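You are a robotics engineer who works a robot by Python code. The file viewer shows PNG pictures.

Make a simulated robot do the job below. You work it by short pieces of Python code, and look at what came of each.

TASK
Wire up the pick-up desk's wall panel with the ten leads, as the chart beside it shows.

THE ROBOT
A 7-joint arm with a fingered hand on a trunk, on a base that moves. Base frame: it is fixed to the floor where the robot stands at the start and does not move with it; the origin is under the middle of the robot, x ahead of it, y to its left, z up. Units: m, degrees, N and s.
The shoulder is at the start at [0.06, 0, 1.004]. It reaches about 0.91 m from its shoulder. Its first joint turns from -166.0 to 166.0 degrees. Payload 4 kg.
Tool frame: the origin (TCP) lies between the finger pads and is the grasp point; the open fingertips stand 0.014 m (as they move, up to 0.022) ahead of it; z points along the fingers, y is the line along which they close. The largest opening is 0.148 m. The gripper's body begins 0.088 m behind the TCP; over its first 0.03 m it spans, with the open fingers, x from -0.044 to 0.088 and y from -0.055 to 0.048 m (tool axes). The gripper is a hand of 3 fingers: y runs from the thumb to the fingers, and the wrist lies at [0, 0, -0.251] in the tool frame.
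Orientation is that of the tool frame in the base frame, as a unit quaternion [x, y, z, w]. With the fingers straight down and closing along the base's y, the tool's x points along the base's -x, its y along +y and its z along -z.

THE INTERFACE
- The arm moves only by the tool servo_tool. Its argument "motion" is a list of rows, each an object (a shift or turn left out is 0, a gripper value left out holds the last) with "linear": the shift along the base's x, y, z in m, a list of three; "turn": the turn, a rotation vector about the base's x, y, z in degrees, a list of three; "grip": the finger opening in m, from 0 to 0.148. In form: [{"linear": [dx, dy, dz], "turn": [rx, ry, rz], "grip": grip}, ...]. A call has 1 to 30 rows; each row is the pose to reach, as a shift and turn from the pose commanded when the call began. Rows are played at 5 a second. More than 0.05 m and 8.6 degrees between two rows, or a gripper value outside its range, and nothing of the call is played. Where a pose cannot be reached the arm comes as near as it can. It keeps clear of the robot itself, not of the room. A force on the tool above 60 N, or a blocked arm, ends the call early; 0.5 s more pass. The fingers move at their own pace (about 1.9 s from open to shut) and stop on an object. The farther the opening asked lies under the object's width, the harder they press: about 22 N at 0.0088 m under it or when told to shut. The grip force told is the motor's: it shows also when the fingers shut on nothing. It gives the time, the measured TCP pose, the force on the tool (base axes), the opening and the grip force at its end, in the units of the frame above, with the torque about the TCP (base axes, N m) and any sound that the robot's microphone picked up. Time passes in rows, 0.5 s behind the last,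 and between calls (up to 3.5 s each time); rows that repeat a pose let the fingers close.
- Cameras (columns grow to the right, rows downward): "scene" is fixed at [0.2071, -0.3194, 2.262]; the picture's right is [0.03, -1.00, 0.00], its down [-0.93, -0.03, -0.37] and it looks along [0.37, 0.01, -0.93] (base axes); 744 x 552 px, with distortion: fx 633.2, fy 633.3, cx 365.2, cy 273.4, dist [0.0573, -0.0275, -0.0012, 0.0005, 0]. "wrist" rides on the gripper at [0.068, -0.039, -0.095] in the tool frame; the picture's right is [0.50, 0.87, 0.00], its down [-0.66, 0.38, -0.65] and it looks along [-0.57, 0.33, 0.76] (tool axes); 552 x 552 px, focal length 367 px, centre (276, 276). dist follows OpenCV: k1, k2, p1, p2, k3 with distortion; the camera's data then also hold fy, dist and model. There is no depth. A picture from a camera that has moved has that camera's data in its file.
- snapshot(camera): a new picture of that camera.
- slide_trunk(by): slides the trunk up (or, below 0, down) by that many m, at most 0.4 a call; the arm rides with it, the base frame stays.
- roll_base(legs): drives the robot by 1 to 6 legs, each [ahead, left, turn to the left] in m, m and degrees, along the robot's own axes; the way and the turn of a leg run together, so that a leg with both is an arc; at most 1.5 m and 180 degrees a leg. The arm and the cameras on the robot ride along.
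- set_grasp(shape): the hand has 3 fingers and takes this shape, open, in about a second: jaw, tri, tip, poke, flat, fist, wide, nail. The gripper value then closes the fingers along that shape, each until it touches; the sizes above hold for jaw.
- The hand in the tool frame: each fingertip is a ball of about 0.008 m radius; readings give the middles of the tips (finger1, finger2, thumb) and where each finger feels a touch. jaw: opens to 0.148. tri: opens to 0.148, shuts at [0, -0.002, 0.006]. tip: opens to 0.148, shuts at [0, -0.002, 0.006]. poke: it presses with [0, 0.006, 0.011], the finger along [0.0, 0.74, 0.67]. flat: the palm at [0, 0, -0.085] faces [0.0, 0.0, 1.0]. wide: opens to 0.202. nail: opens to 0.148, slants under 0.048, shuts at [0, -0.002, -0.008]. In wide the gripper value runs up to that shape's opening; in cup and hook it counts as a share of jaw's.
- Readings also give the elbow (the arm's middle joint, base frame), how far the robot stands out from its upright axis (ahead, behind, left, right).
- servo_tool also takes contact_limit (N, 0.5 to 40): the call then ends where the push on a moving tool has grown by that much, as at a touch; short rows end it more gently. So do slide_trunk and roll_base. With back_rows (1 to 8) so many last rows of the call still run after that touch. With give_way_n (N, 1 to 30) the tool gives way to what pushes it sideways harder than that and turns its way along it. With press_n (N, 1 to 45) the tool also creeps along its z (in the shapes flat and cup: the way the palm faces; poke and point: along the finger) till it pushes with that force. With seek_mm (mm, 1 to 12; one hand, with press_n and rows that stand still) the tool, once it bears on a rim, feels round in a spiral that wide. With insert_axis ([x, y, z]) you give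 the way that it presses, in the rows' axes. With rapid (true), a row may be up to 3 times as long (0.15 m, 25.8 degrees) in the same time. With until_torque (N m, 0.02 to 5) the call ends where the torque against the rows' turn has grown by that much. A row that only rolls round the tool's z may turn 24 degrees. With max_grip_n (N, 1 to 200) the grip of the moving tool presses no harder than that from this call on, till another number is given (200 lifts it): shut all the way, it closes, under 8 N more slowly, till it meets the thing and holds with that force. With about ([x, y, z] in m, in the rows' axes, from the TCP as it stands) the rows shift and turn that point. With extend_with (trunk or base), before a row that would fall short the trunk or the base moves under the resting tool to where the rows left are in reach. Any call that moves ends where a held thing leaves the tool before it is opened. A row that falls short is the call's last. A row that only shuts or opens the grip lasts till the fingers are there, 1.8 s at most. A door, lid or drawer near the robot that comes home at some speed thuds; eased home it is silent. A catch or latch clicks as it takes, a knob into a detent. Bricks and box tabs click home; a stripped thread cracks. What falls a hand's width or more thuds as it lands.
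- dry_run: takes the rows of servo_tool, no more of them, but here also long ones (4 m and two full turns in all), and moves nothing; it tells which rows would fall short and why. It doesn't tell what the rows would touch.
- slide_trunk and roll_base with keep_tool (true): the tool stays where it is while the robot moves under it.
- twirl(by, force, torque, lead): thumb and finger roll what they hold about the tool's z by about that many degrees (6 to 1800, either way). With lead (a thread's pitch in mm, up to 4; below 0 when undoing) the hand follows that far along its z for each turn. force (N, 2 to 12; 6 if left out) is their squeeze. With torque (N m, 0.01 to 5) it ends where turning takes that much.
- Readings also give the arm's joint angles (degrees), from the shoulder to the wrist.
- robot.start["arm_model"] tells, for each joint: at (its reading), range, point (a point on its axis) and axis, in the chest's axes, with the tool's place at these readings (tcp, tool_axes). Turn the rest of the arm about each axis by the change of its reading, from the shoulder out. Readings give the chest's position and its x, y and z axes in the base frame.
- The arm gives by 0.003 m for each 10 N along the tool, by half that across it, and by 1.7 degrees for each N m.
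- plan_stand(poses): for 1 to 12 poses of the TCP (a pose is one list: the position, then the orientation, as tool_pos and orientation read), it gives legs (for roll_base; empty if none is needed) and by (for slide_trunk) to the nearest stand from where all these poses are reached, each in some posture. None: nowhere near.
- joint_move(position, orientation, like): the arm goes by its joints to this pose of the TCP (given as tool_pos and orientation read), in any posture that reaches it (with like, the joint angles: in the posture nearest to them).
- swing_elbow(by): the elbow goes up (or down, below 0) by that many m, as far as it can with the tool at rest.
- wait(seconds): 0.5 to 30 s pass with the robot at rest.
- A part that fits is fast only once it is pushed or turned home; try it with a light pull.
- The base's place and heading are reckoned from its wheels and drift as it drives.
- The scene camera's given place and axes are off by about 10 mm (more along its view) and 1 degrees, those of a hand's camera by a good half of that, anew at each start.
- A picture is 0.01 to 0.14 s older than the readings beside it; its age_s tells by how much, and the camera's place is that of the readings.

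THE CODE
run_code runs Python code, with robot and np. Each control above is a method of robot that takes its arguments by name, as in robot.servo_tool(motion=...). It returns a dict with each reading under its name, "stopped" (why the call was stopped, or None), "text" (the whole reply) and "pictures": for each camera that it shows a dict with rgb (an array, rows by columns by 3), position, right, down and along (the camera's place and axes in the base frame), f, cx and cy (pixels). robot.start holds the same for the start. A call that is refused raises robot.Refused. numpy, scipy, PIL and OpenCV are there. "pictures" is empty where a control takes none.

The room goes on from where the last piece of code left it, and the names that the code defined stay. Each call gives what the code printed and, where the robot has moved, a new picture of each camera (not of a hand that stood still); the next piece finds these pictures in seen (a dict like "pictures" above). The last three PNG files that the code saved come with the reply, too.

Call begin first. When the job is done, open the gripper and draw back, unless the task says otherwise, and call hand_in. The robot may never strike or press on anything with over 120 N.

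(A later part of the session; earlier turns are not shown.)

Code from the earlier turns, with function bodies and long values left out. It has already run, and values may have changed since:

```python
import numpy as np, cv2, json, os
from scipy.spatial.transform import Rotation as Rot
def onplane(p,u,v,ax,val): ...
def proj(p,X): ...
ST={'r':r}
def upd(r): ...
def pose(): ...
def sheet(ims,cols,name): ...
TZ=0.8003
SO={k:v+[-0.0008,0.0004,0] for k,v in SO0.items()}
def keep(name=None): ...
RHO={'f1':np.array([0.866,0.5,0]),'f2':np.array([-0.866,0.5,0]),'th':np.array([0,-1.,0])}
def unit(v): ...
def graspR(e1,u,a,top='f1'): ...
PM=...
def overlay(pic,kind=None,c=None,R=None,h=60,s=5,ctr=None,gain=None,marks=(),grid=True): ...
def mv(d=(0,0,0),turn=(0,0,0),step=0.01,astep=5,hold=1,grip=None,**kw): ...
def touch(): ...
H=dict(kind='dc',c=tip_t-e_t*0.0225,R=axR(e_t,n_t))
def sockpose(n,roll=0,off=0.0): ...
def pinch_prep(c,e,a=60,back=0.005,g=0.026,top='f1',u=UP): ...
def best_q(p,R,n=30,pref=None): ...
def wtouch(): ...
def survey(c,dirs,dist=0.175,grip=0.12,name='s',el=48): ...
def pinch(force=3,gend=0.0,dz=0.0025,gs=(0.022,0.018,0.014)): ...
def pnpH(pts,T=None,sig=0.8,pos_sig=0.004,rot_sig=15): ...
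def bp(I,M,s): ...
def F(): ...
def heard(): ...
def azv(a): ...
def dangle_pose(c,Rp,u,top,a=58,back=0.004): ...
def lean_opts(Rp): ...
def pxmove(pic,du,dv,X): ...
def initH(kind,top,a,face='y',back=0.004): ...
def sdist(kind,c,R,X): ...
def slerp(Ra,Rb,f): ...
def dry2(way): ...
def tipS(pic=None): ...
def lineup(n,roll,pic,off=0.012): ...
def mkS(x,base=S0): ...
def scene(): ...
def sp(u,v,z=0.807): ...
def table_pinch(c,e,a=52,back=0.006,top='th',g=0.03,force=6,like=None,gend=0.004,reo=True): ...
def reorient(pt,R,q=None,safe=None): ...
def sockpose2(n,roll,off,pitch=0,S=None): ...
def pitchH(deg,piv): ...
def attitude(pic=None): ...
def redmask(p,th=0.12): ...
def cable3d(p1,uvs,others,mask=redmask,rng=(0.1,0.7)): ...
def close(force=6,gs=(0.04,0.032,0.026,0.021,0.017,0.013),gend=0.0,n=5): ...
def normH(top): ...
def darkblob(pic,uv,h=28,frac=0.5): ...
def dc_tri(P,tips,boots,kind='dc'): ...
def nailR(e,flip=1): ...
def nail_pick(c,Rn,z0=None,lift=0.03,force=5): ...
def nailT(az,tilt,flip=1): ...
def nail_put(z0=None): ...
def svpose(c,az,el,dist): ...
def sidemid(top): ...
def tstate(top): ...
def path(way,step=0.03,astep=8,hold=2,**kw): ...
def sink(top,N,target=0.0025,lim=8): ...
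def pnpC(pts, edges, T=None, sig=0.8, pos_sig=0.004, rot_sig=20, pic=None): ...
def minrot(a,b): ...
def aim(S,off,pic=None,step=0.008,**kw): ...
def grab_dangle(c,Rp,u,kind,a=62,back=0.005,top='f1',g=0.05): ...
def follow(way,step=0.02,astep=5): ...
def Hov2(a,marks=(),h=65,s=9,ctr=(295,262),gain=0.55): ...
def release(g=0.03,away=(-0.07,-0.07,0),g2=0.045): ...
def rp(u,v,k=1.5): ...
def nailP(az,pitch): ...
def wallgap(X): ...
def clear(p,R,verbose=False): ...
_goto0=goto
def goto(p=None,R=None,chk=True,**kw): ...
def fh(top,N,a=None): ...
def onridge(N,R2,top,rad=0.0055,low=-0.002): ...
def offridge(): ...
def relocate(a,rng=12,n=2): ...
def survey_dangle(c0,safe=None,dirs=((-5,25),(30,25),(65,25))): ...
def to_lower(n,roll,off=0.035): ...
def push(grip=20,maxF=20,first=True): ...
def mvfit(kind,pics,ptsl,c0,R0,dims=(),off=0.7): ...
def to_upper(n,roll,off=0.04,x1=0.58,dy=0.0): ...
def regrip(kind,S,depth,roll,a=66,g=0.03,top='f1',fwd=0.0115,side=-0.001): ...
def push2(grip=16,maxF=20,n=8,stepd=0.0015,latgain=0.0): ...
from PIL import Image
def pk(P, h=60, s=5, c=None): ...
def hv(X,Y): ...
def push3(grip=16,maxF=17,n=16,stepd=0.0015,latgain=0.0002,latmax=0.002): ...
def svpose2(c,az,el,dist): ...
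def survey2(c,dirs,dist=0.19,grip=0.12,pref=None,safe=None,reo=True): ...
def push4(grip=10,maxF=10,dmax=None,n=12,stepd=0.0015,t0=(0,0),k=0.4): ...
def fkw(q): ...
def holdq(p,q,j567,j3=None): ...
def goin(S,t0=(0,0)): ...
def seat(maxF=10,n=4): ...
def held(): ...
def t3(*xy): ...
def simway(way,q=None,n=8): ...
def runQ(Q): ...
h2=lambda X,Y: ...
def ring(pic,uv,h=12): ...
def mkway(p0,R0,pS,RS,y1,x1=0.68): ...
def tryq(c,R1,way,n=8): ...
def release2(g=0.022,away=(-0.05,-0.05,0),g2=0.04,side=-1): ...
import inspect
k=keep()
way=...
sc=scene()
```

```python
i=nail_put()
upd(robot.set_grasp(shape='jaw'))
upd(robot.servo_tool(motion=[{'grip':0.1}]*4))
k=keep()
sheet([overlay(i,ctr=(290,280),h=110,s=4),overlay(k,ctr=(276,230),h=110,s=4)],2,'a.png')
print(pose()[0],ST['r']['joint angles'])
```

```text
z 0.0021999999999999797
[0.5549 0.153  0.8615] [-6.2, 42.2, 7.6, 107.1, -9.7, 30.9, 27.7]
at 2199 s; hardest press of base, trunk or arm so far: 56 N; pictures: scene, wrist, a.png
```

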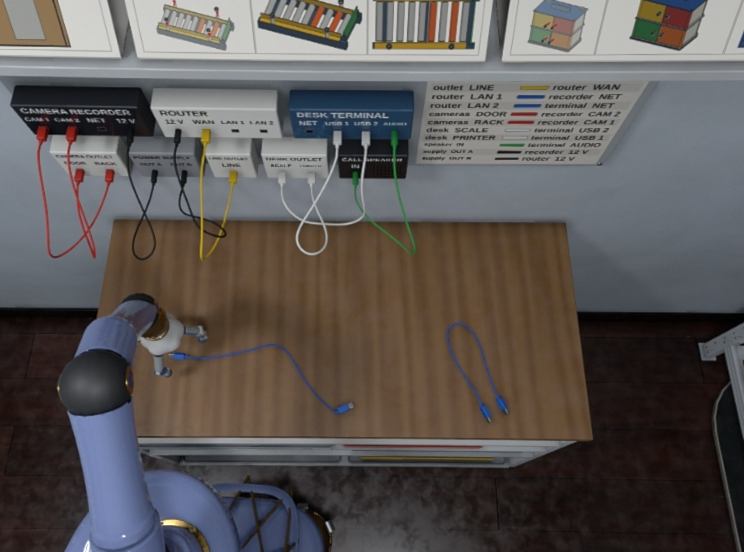

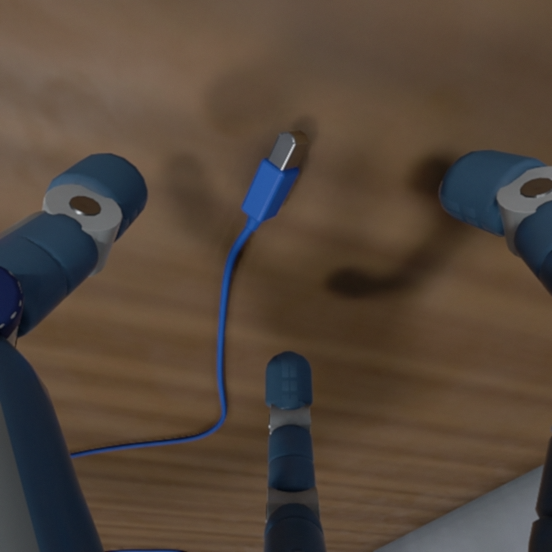

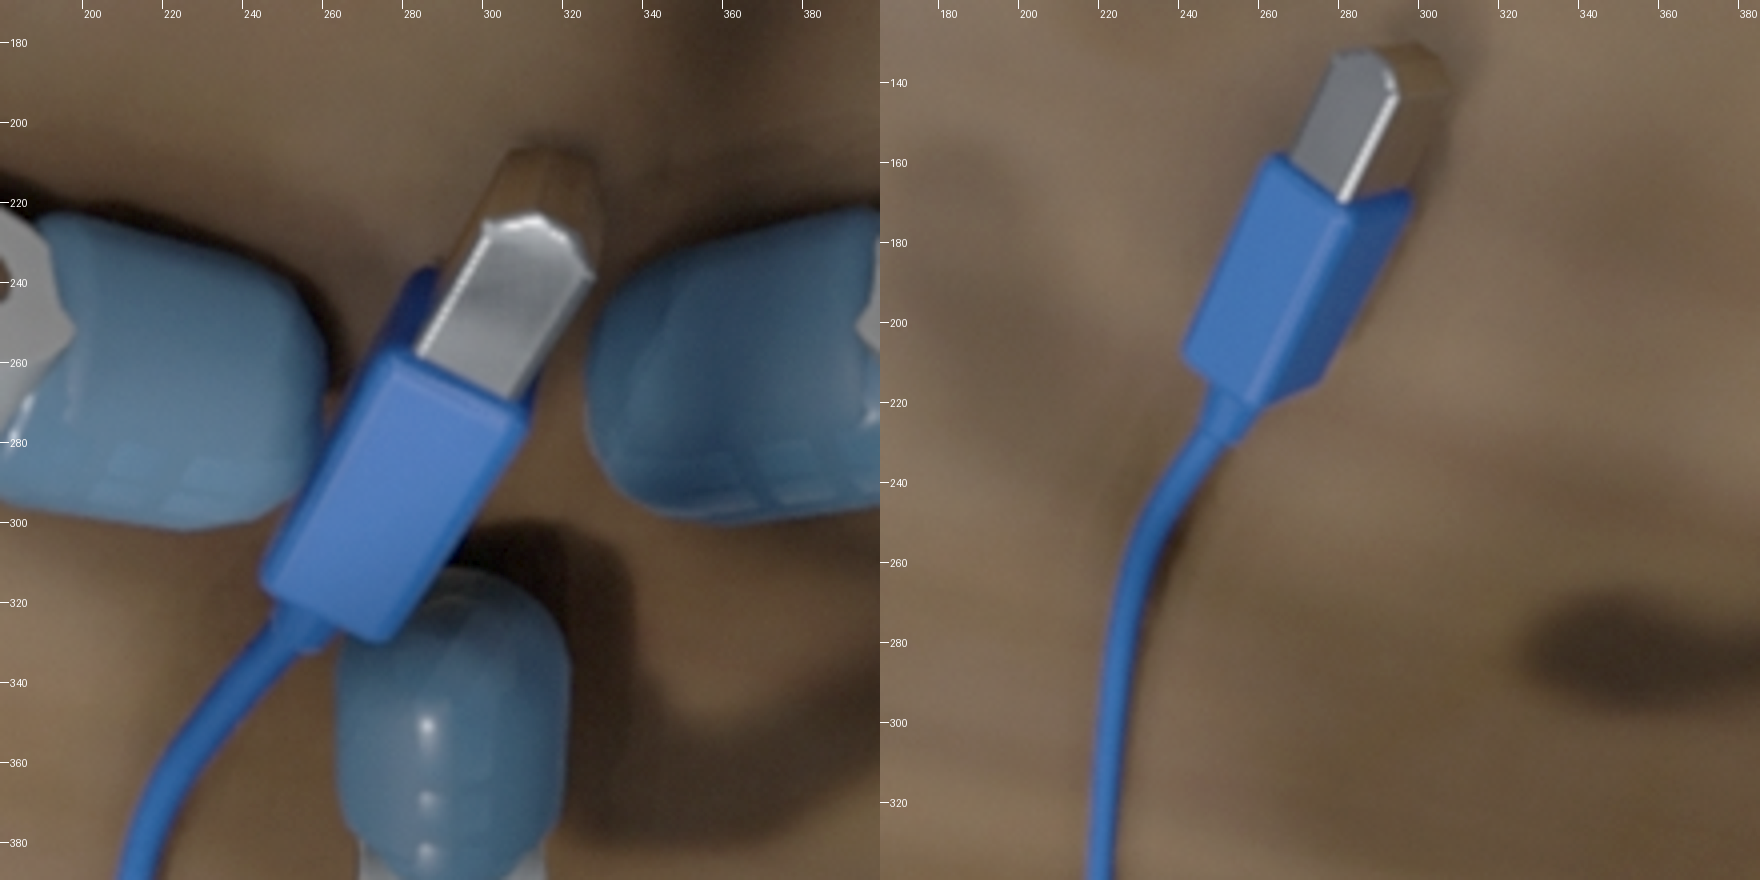

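```python
print(PM['rj'],RHO)
gm=onplane(k,262,188,2,TZ+0.012);print(gm)
```

```text
{'L': 0.025, 'W': 0.0137, 'H': 0.0108, 'Ln': 0.0135, 'Wn': 0.0117, 'Hn': 0.008, 'Lb': 0.008, 'Db': 0.006, 'rnd': False} {'f1': array([0.866, 0.5  , 0.   ]), 'f2': array([-0.866,  0.5  ,  0.   ]), 'th': array([ 0., -1.,  0.])}
[0.542  0.1551 0.8123]
at 2199 s; hardest press of base, trunk or arm so far: 56 N; pictures: none, as the robot has not moved
```

```python
for az in (10,50,85):
    p,R=svpose(gm,az,48,0.19);print(az,p,best_q(p,R))
print(ST['r']['joint angles'])
```

```text
10 [0.4966 0.1526 0.8656] [ -4.956   36.136   11.3699 120.2418 -17.      24.2221 -38.4746]
50 [0.5089 0.124  0.8656] [ -3.2716  36.2957   7.683  119.1384  -9.9378  24.3618 -89.6441]
85 [0.5327 0.1106 0.8656] [   3.1811   38.8772   12.4876  114.18    -14.9598   28.0783 -123.3065]
[-6.2, 42.2, 7.6, 107.1, -9.7, 30.9, 27.7]
at 2199 s; hardest press of base, trunk or arm so far: 56 N; pictures: none, as the robot has not moved
```

```python
P=survey(gm,[-10,40,90],dist=0.19,grip=0.11)
h,s=45,7
sheet([overlay(p,ctr=proj(p,gm),h=h,s=s) for p in P],3,'a.png');f=pk(P,h,s,c=gm)
print(ST['r']['joint angles'])
```

```text
[27.7, 48.8, 43.6, 112.9, -52.0, 40.1, -99.4]
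at 2208 s; hardest press of base, trunk or arm so far: 56 N; pictures: scene, wrist, a.png
```

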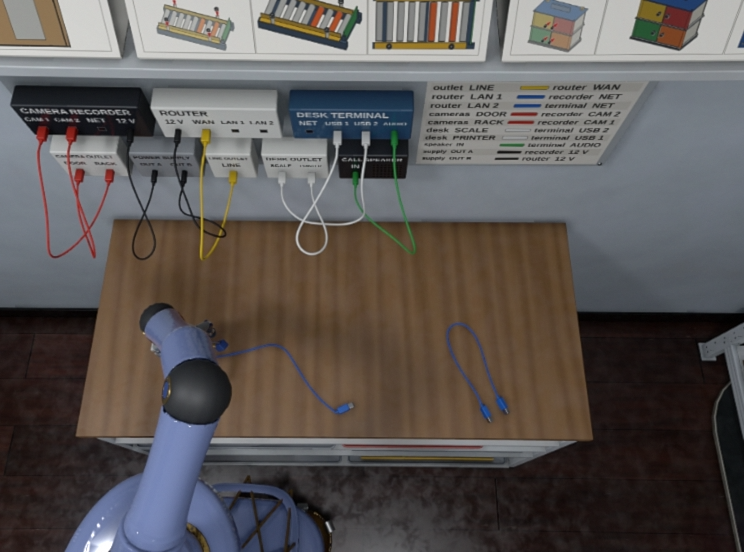

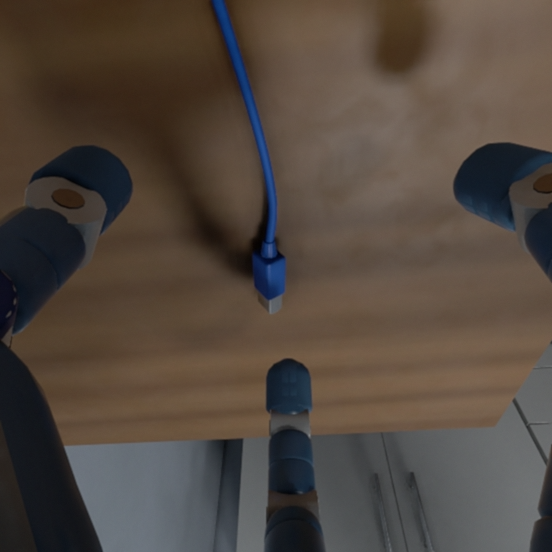

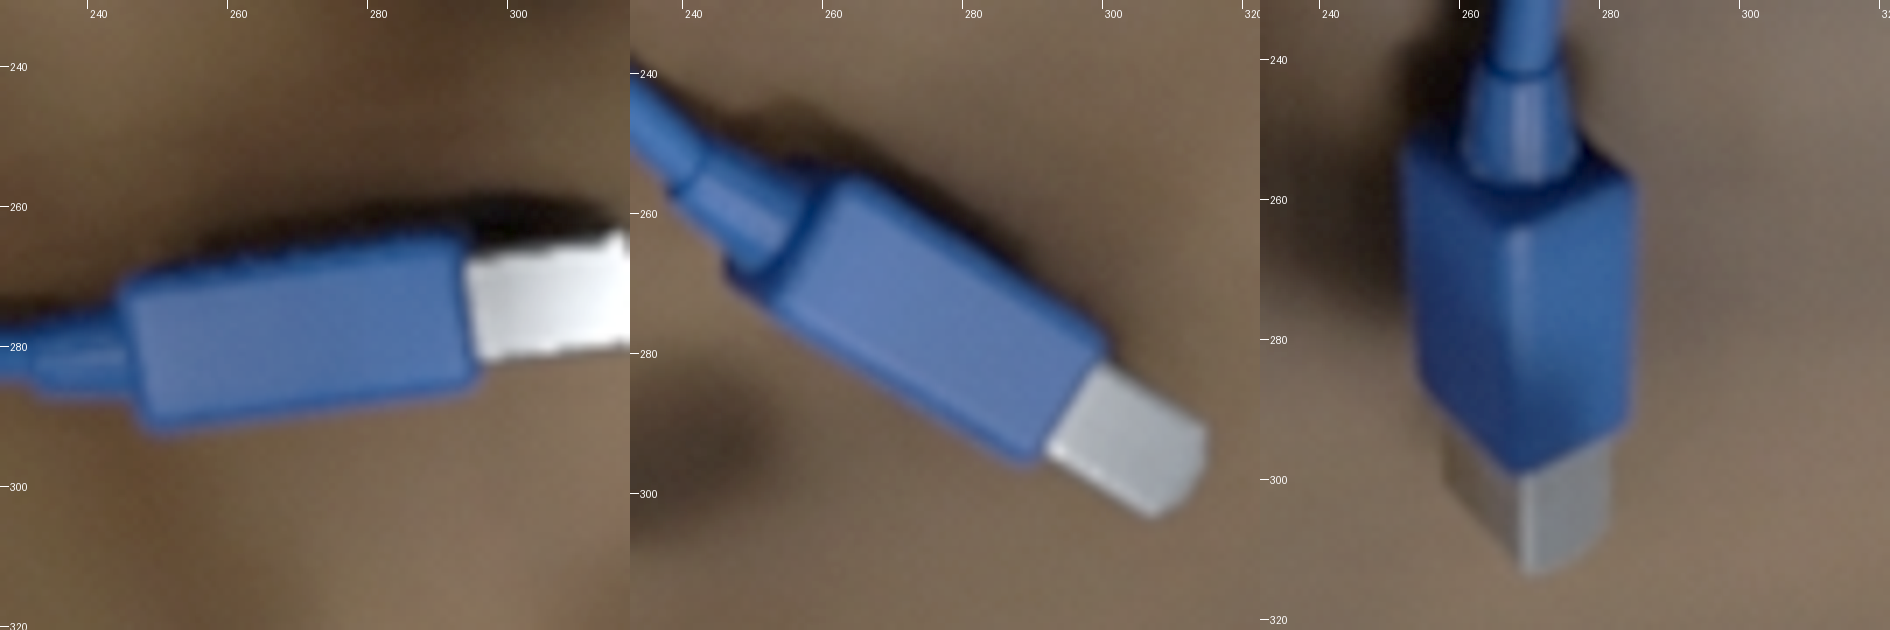

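```python
D=[{'r++':(145,428),'r+-':(126,290),'f++':(476,382),'f+-':(462,238)},
{'r++':(778,300),'r+-':(852,182),'f+-':(1103,335),'f++':(1030,460),'n++':(1152,515),'n+-':(1203,428),'boot':(684,174)},
{'r++':(1522,228),'r+-':(1630,180),'r-+':(1405,150),'f++':(1520,472),'f+-':(1626,420),'f-+':(1422,385),'n++':(1528,570)}]
pts=[{k:f(i,*v) for k,v in d.items()} for i,d in enumerate(D)]
e0=azv(88);u0=unit(np.array([-0.67,0,0.74]));u0=unit(u0-e0*(u0@e0))
R0=Rot.from_matrix(np.array([e0,u0,np.cross(e0,u0)]).T)
c,Rp=mvfit('rj',P,pts,gm,R0)
sheet([overlay(p,'rj',c,Rp,ctr=proj(p,gm),h=h,s=s) for p in P],3,'a.png')
```

```text
c [0.5461 0.1542 0.809 ] e [ 0.002  1.    -0.003] az 89.9 y [-0.631  0.004  0.776] rms 0.66 max 1.9 {}
at 2208 s; hardest press of base, trunk or arm so far: 56 N; pictures: a.png
```

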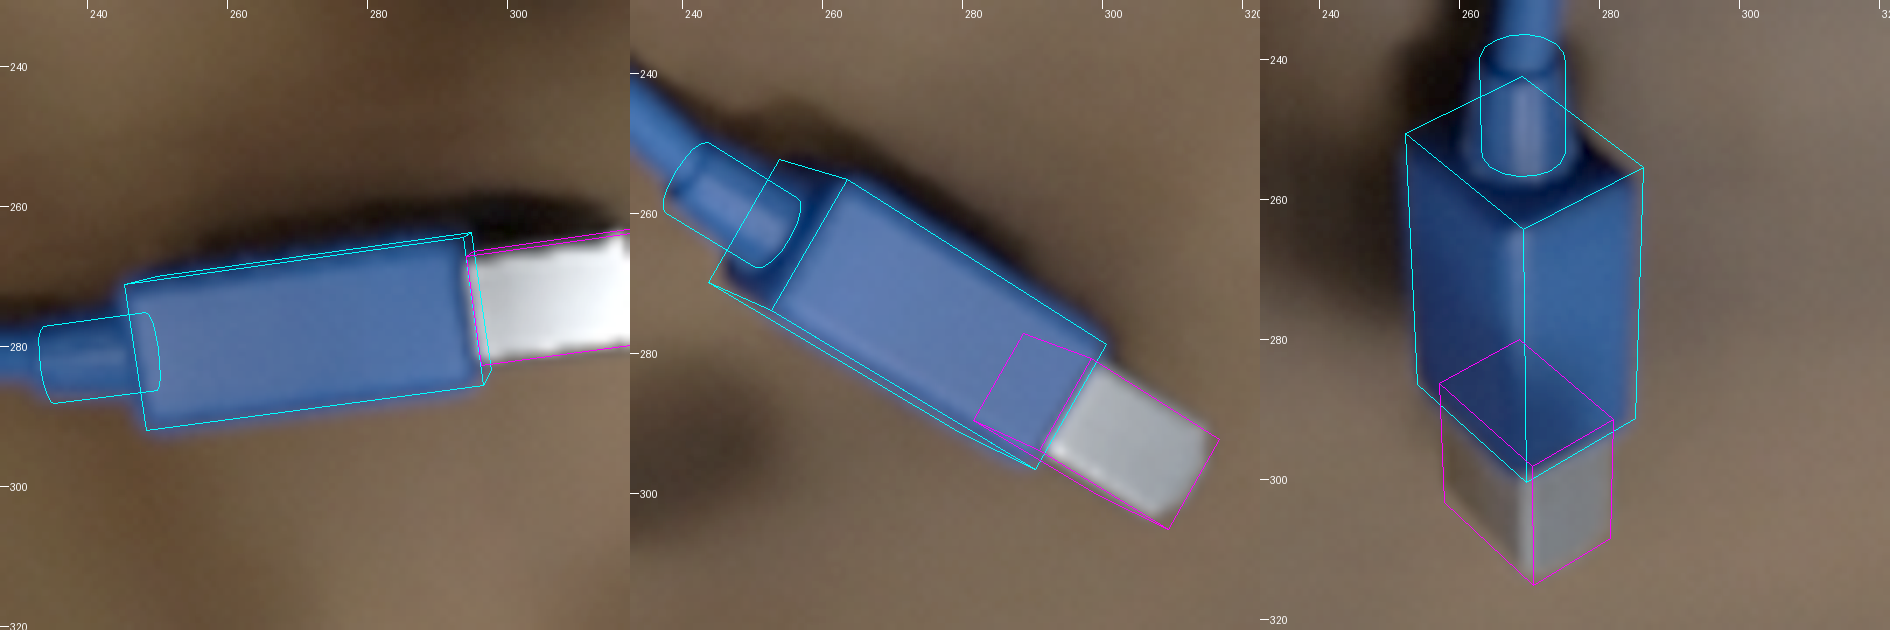

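```python
e=unit(Rp.apply([1,0,0])*[1,1,0]);u=unit(np.array([-np.sin(np.radians(10)),0,np.cos(np.radians(10))]))
R1=graspR(e,u,53,'f1')
initH('rj','f1',58);normH('f1')
pS,RS=sockpose('lan1',180,0.035);print(pS,RS.apply([0,0,1]),SO['lan1'])
way=mkway(c+[0,0,0.02],R1,pS,RS,-0.05,x1=0.62);print([w[0].round(3) for w in way])
tryq(c,R1,way)
print(ST['r']['joint angles'],ST['r'].get('chest'))
```

```text
z toward cam -0.5682363788501564
[ 0.8009 -0.0239  1.2794] [ 0.7947  0.6069 -0.    ] [ 0.8666 -0.0108  1.2794]
[array([0.64 , 0.052, 0.93 ]), array([ 0.62, -0.05,  1.12]), array([ 0.64, -0.05,  1.31]), array([ 0.78, -0.04,  1.31]), array([ 0.801, -0.024,  1.279]), array([ 0.856, -0.019,  1.279])]
[  28.   64.   16.  107.   65.   43. -114.] [30. 45. 11. 66. 96. 56. 36.] 0.0001 45 111
[  39.   68.   30.  107.   49.   33. -104.] [37. 47. 25. 66. 87. 51. 35.] 0.0001 36 111
[   8.   62.   -7.  107.   82.   61. -121.] [ 18.  45. -10.  66. 108.  65.  38.] 0.0001 62 111
[  40.   68.   30.  107.   49.   33. -104.] [37. 47. 25. 66. 87. 51. 35.] 0.0001 36 111
[  18.   62.    4.  107.   75.   52. -118.] [ 24.  44.   0.  66. 102.  61.  36.] 0.0001 53 111
[  39.   68.   29.  107.   49.   33. -104.] [36. 46. 24. 66. 88. 51. 35.] 0.0001 36 111
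[  32.   65.   20.  107.   61.   40. -112.] [32. 45. 15. 66. 94. 55. 36.] 0.0001 42 111
[  14.   62.   -0.  107.   78.   55. -120.] [ 21.  45.  -4.  66. 104.  62.  37.] 0.0001 57 111
[27.7, 48.8, 43.6, 112.9, -52.0, 40.1, -99.4] None
at 2208 s; hardest press of base, trunk or arm so far: 56 N; pictures: none, as the robot has not moved
```

```python
p=c+R1.apply([0,0,-0.01])+[0,0,0.06]
reorient(p,R1,np.array([20,62,6,107,73,50,-117.]),safe=(0.52,0.14,0.95))
goto(p+[0,0,0.03],R1,grip=0.028,max_grip_n=200)
pg,R=pinch_prep(c,e,a=53,back=0.006,g=0.028,top='f1',u=u)
a=keep();print(ST['r']['joint angles'])
overlay(a,'rj',c,Rp,h=100,s=5,ctr=(290,250)).save('a.png')
```

```text
J [22.3, 38.4, 6.2, 120.3, 65.9, 55.9, -105.7] 
[21.3, 58.9, 7.7, 109.6, 72.0, 50.0, -116.4]
at 2215 s; hardest press of base, trunk or arm so far: 56 N; pictures: scene, wrist, a.png
```

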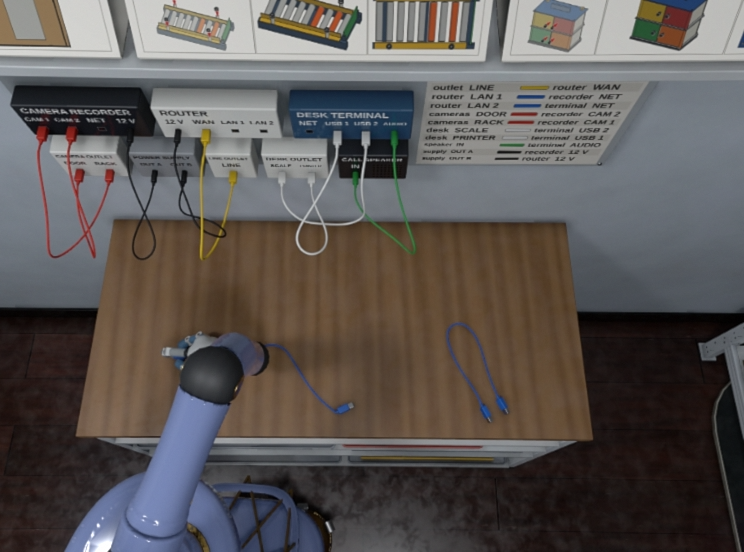

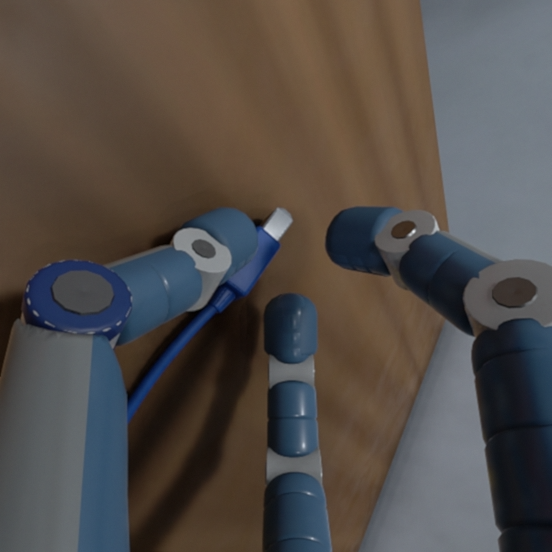

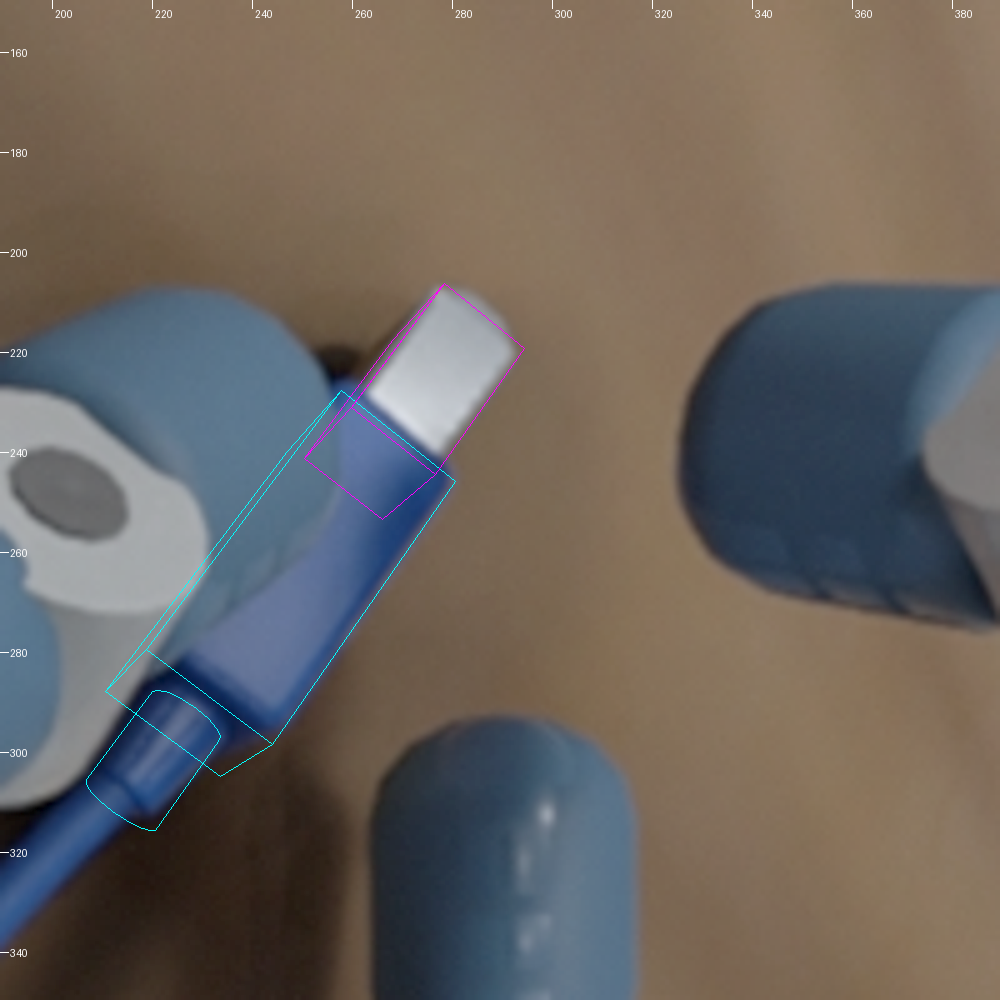

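```python
i1,i2=pinch(6,0.004,dz=0.0038,gs=tuple(np.linspace(0.024,0.012,4)));wtouch()
mv([0,0,0.012],step=0.004);touch();i3=keep()
initH('rj','f1',56);normH('f1')
sheet([overlay(i,ctr=(290,262),h=65,s=5,gain=0.55) for i in (i1,i2,i3)],3,'a.png')
Hov2(i3).save('b.png')
```

```text
tips [[0.0174, 0.0105, 0.0055], [-0.0186, 0.0108, 0.0054], [-0.0002, -0.0222, 0.0045]] touch None gap 0.029 gf 0.2 F [0.8, 0.7, 0.6] None stop stopped in row 8: the force on the tool changed by as much as was asked; the commanded pose now lies on the row's line, as far along as the tool got
tips [[0.0067, 0.0041, 0.002], [-0.0102, 0.0065, 0.0032], [0.0001, -0.0148, 0.0037]] touch [None, [-0.0081, 0.0018, 0.0037], [-0.0028, -0.0094, 0.0034]] gap 0.0204 gf 5.9 F [-0.2, -0.1, 1.2] [0.31, 0.03, 1.35] stop None
[0.5521 0.1505 0.8143]
[0.54   0.1497 0.8114]
tips [[0.0067, 0.0041, 0.002], [-0.0102, 0.0065, 0.0032], [0.0001, -0.0148, 0.0037]] touch [None, [-0.008, 0.0018, 0.004], [-0.0022, -0.0094, 0.0028]] gap 0.0205 gf 5.3 F [0.3, -0.2, 0.9] None stop None
z toward cam -0.5686541770424393
at 2220 s; hardest press of base, trunk or arm so far: 56 N; pictures: scene, wrist, a.png, b.png
```

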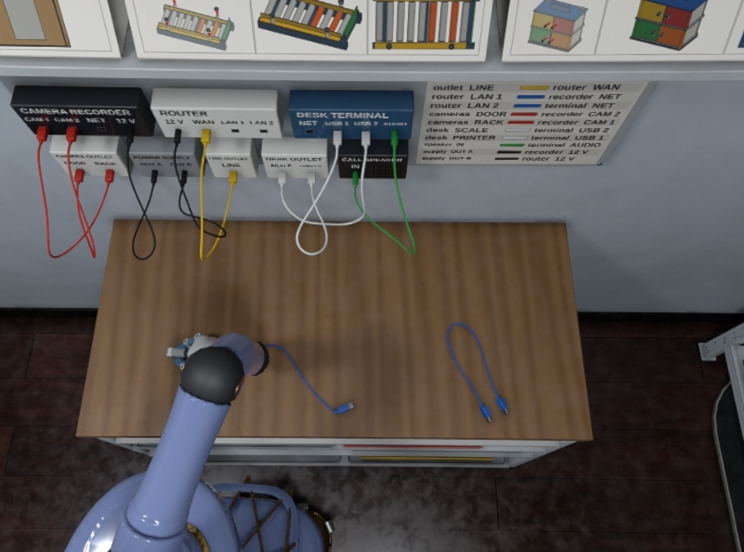

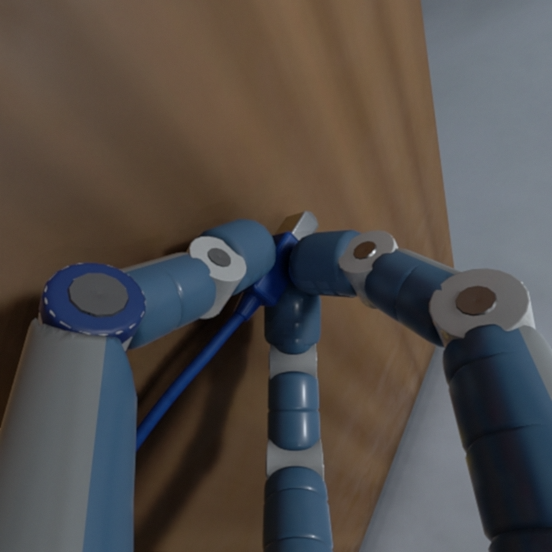

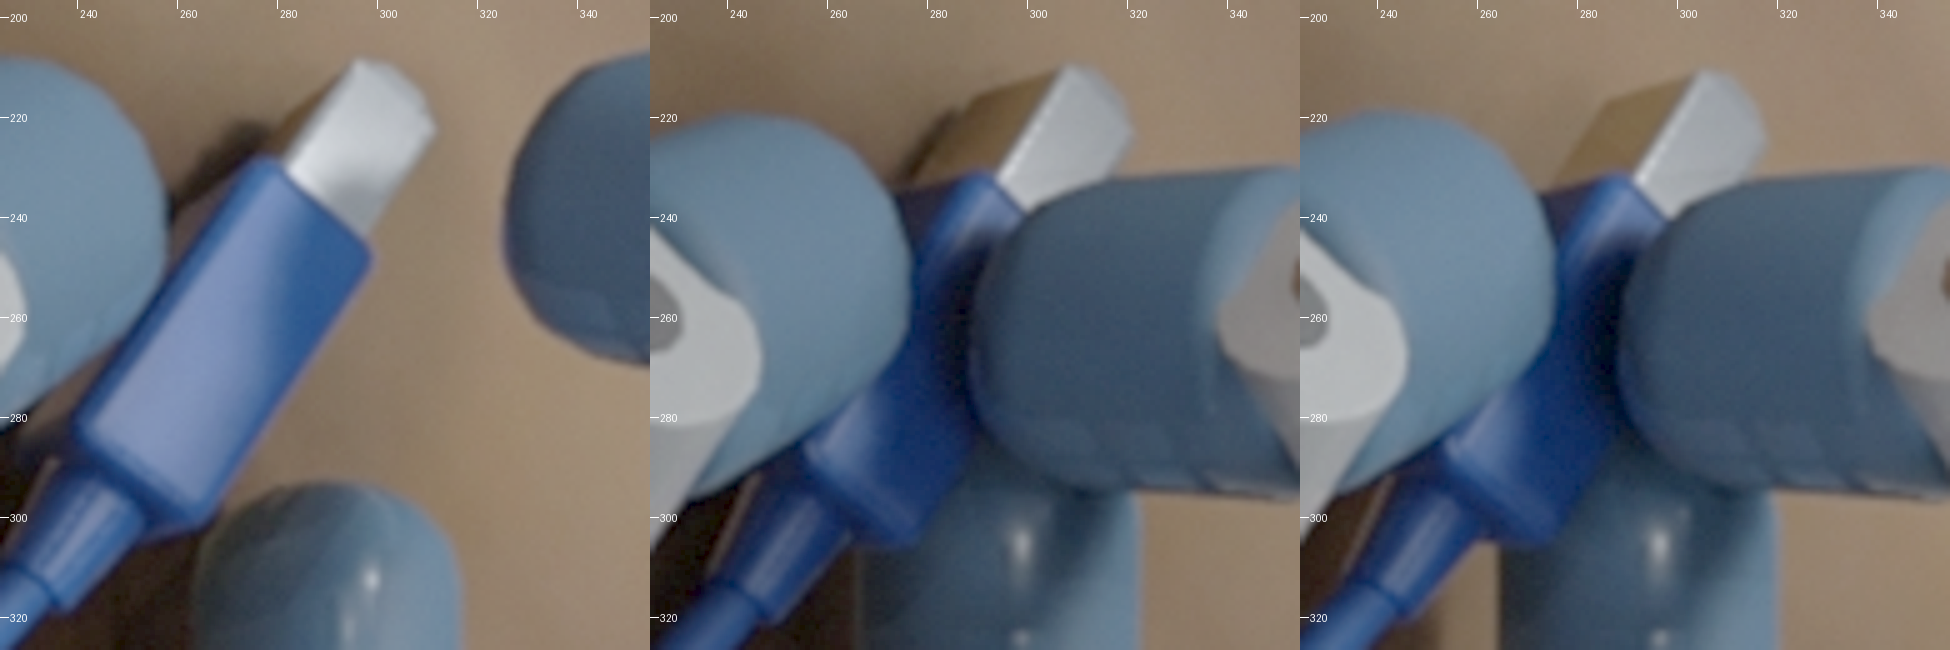

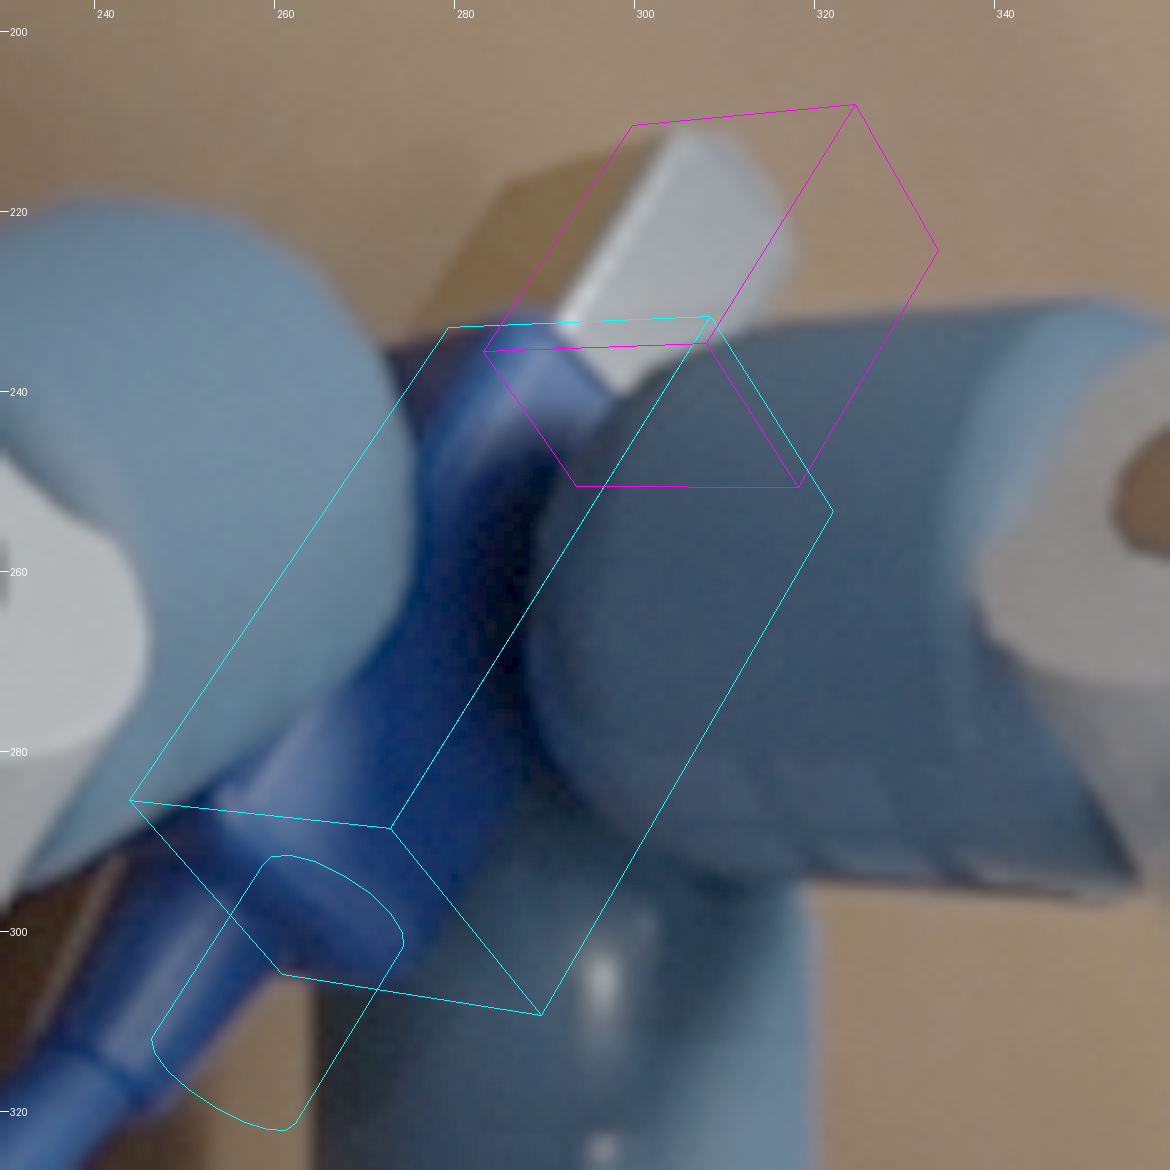

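```python
H['c']=H['c']-RHO['f1']*0.004
pnpH({'n+-':hv(678,130),'n--':hv(508,182),'n++':hv(795,245),'f+-':hv(528,312),'r+-':hv(215,815),'r++':hv(385,975),'boot':hv(100,1080)})
Hov2(i3).save('b.png')
```

```text
dx [ -1.   -0.9   2.9 -12.7   2.1   2.4] sd [0.3 0.2 0.4 1.5 0.5 0.7] res [-0.4 -0.8  0.1 -0.6 -0.1  1.3  0.3  0.4 -0.8 -0.3  1.8  0.6 -0.1 -0.2  1.2  0.5]
c [-0.0069 -0.0043  0.0112] e [0.5312 0.2602 0.8063] y [ 0.7869  0.2012 -0.5834] contacts [array([-4.8,  4.6,  6.8]), array([-5.6,  7.6, -5.5])]
at 2220 s; hardest press of base, trunk or arm so far: 56 N; pictures: b.png
```

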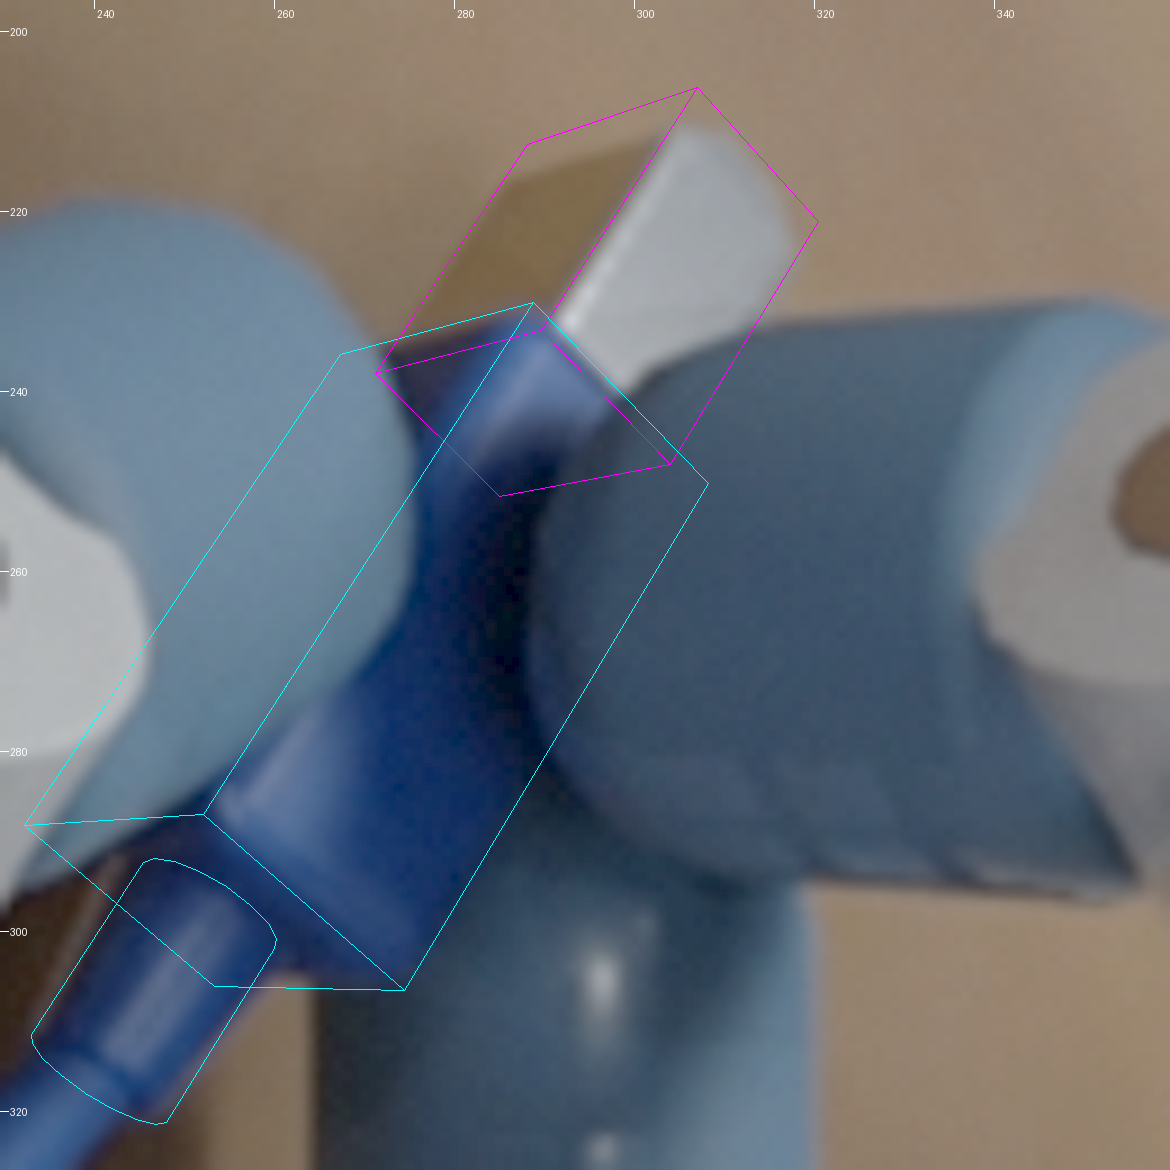

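```python
Rl=graspR(e,unit([0.04,0,1]),53,'f1')
cw=np.array([c[0],c[1],TZ+0.012]);pl=cw-Rl.apply(H['c'])
goto(pl,Rl,step=0.005,astep=3);touch()
upd(robot.servo_tool(motion=[{'grip':0.004}]*3,max_grip_n=2.5));touch()
def tipz():
    p,R=pose();return [round((p+R.apply(t))[2]-TZ,4) for t in ST['r']['fingertips']] if 'fingertips' in ST['r'] else None
r=mv([0,0,-0.006],step=0.001,contact_limit=2);touch();j1=keep();print(pose()[0]-pl)
overlay(j1,ctr=(290,262),h=65,s=7,gain=0.55).save('a.png')
```

```text
tips [[0.0067, 0.0041, 0.002], [-0.0115, 0.0062, 0.0035], [0.0006, -0.0158, 0.0044]] touch [None, [-0.0084, -0.0004, 0.0034], [-0.0019, -0.0094, 0.0035]] gap 0.02 gf 5.8 F [-0.2, -0.1, 0.1] None stop None
tips [[0.0085, 0.0057, 0.0038], [-0.0118, 0.0067, 0.004], [0.0002, -0.0158, 0.0047]] touch [None, [-0.0093, -0.0001, 0.0052], [-0.0037, -0.0095, 0.0056]] gap 0.0177 gf 2.3 F [-0.2, -0.7, -0.2] [-0.03, -0.37, -0.02] stop None
tips [[0.0085, 0.0057, 0.0038], [-0.0106, 0.007, 0.004], [0.0007, -0.0159, 0.006]] touch [None, [-0.0077, 0.0003, 0.0038], [-0.0026, -0.0104, 0.0047]] gap 0.0171 gf 2.6 F [-0.1, -0.6, 0.4] None stop stopped in row 7: the force on the tool changed by as much as was asked; the commanded pose now lies on the row's line, as far along as the tool got
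[-0.      0.0007 -0.0057]
at 2225 s; hardest press of base, trunk or arm so far: 56 N; pictures: scene, wrist, a.png
```

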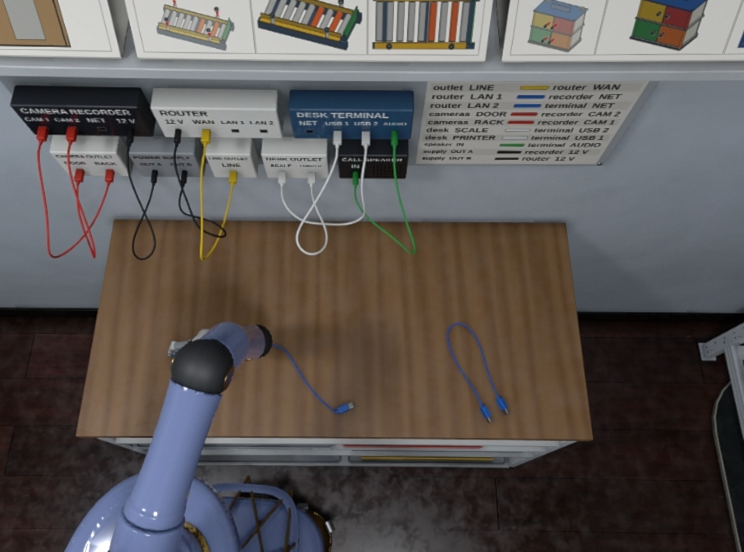

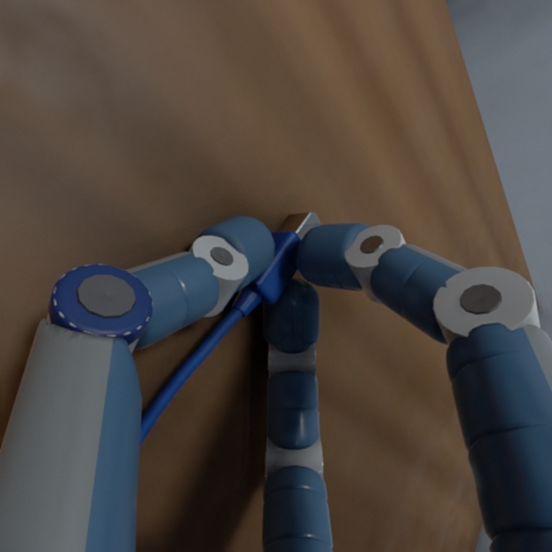

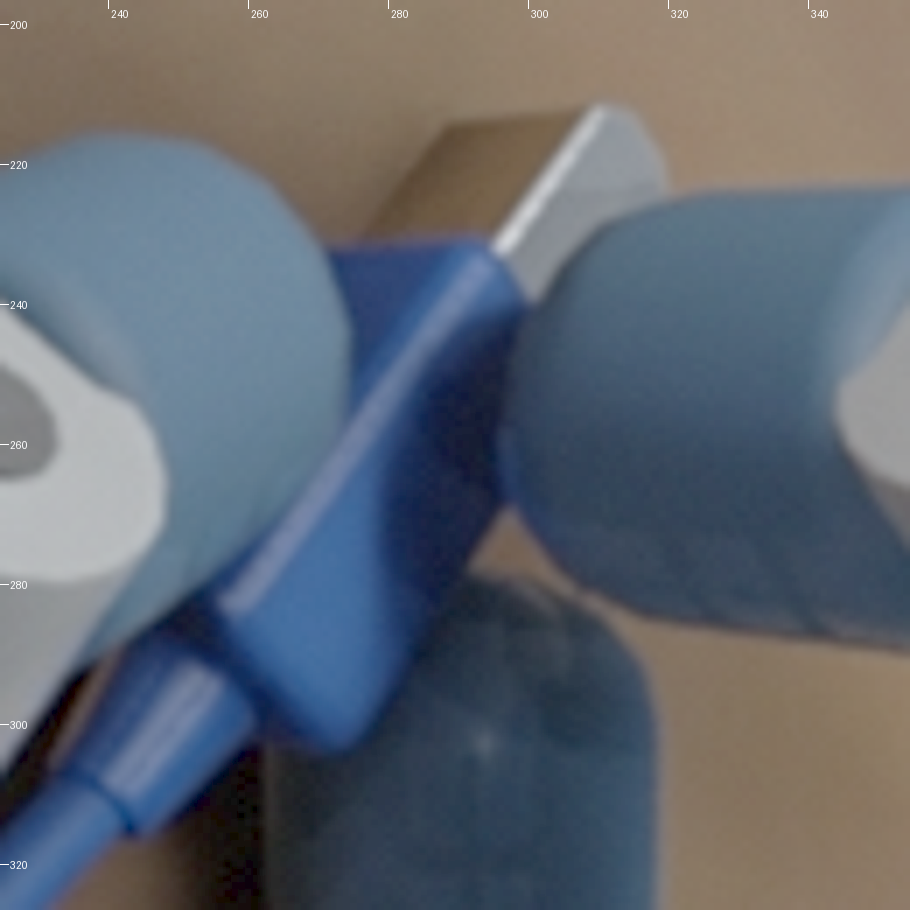

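```python
print(tipz());wtouch()
for i in range(3):
    z=min(tipz()[1:])
    if z<0.0085: break
    mv([0,0,-min(0.0015,z-0.0078)],hold=2);print(tipz(),F(),ST['r'].get('touch'))
upd(robot.servo_tool(motion=[{'grip':0.004}]*4,max_grip_n=7));touch()
mv([0,0,0.012],step=0.004);touch();i3=keep()
initH('rj','f1',54);normH('f1');H['c']=H['c']-RHO['f1']*0.002
Hov2(i3).save('b.png')
```

```text
[np.float64(0.0252), np.float64(0.0121), np.float64(0.0106)]
[0.5512 0.1497 0.8125]
[0.5394 0.1498 0.8117]
[np.float64(0.0249), np.float64(0.0118), np.float64(0.0103)] [-0.1 -0.1  1.7] [None, [-0.0087, 0.0006, 0.0035], [-0.003, -0.0099, 0.0048]]
[np.float64(0.0249), np.float64(0.0117), np.float64(0.0103)] [-0.7  0.2  3.7] [None, [-0.0084, 0.0027, 0.0042], [-0.0039, -0.0119, 0.0085]]
[np.float64(0.0229), np.float64(0.0097), np.float64(0.0083)] [-1.5 -0.4  7.6] [None, [-0.0067, 0.0013, 0.0041], [-0.0032, -0.0135, 0.0113]]
tips [[0.0072, 0.0042, 0.0027], [-0.0102, 0.007, 0.0045], [-0.0005, -0.0149, 0.0051]] touch [[0.0036, 0.0049, 0.0112], [-0.0069, 0.0015, 0.0033], [-0.0032, -0.0112, 0.007]] gap 0.0157 gf 6.8 F [-1.2, -0.4, 7.2] [-1.14, 0.02, 7.28] stop None
tips [[0.0062, 0.0036, 0.0027], [-0.01, 0.0061, 0.0034], [-0.0005, -0.0149, 0.0051]] touch [None, [-0.0068, 0.0003, 0.0054], [-0.0031, -0.0099, 0.0051]] gap 0.0154 gf 7.0 F [0.0, -0.3, -0.6] None stop None
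z toward cam -0.5690823393724816
at 2229 s; hardest press of base, trunk or arm so far: 56 N; pictures: scene, wrist, b.png
```

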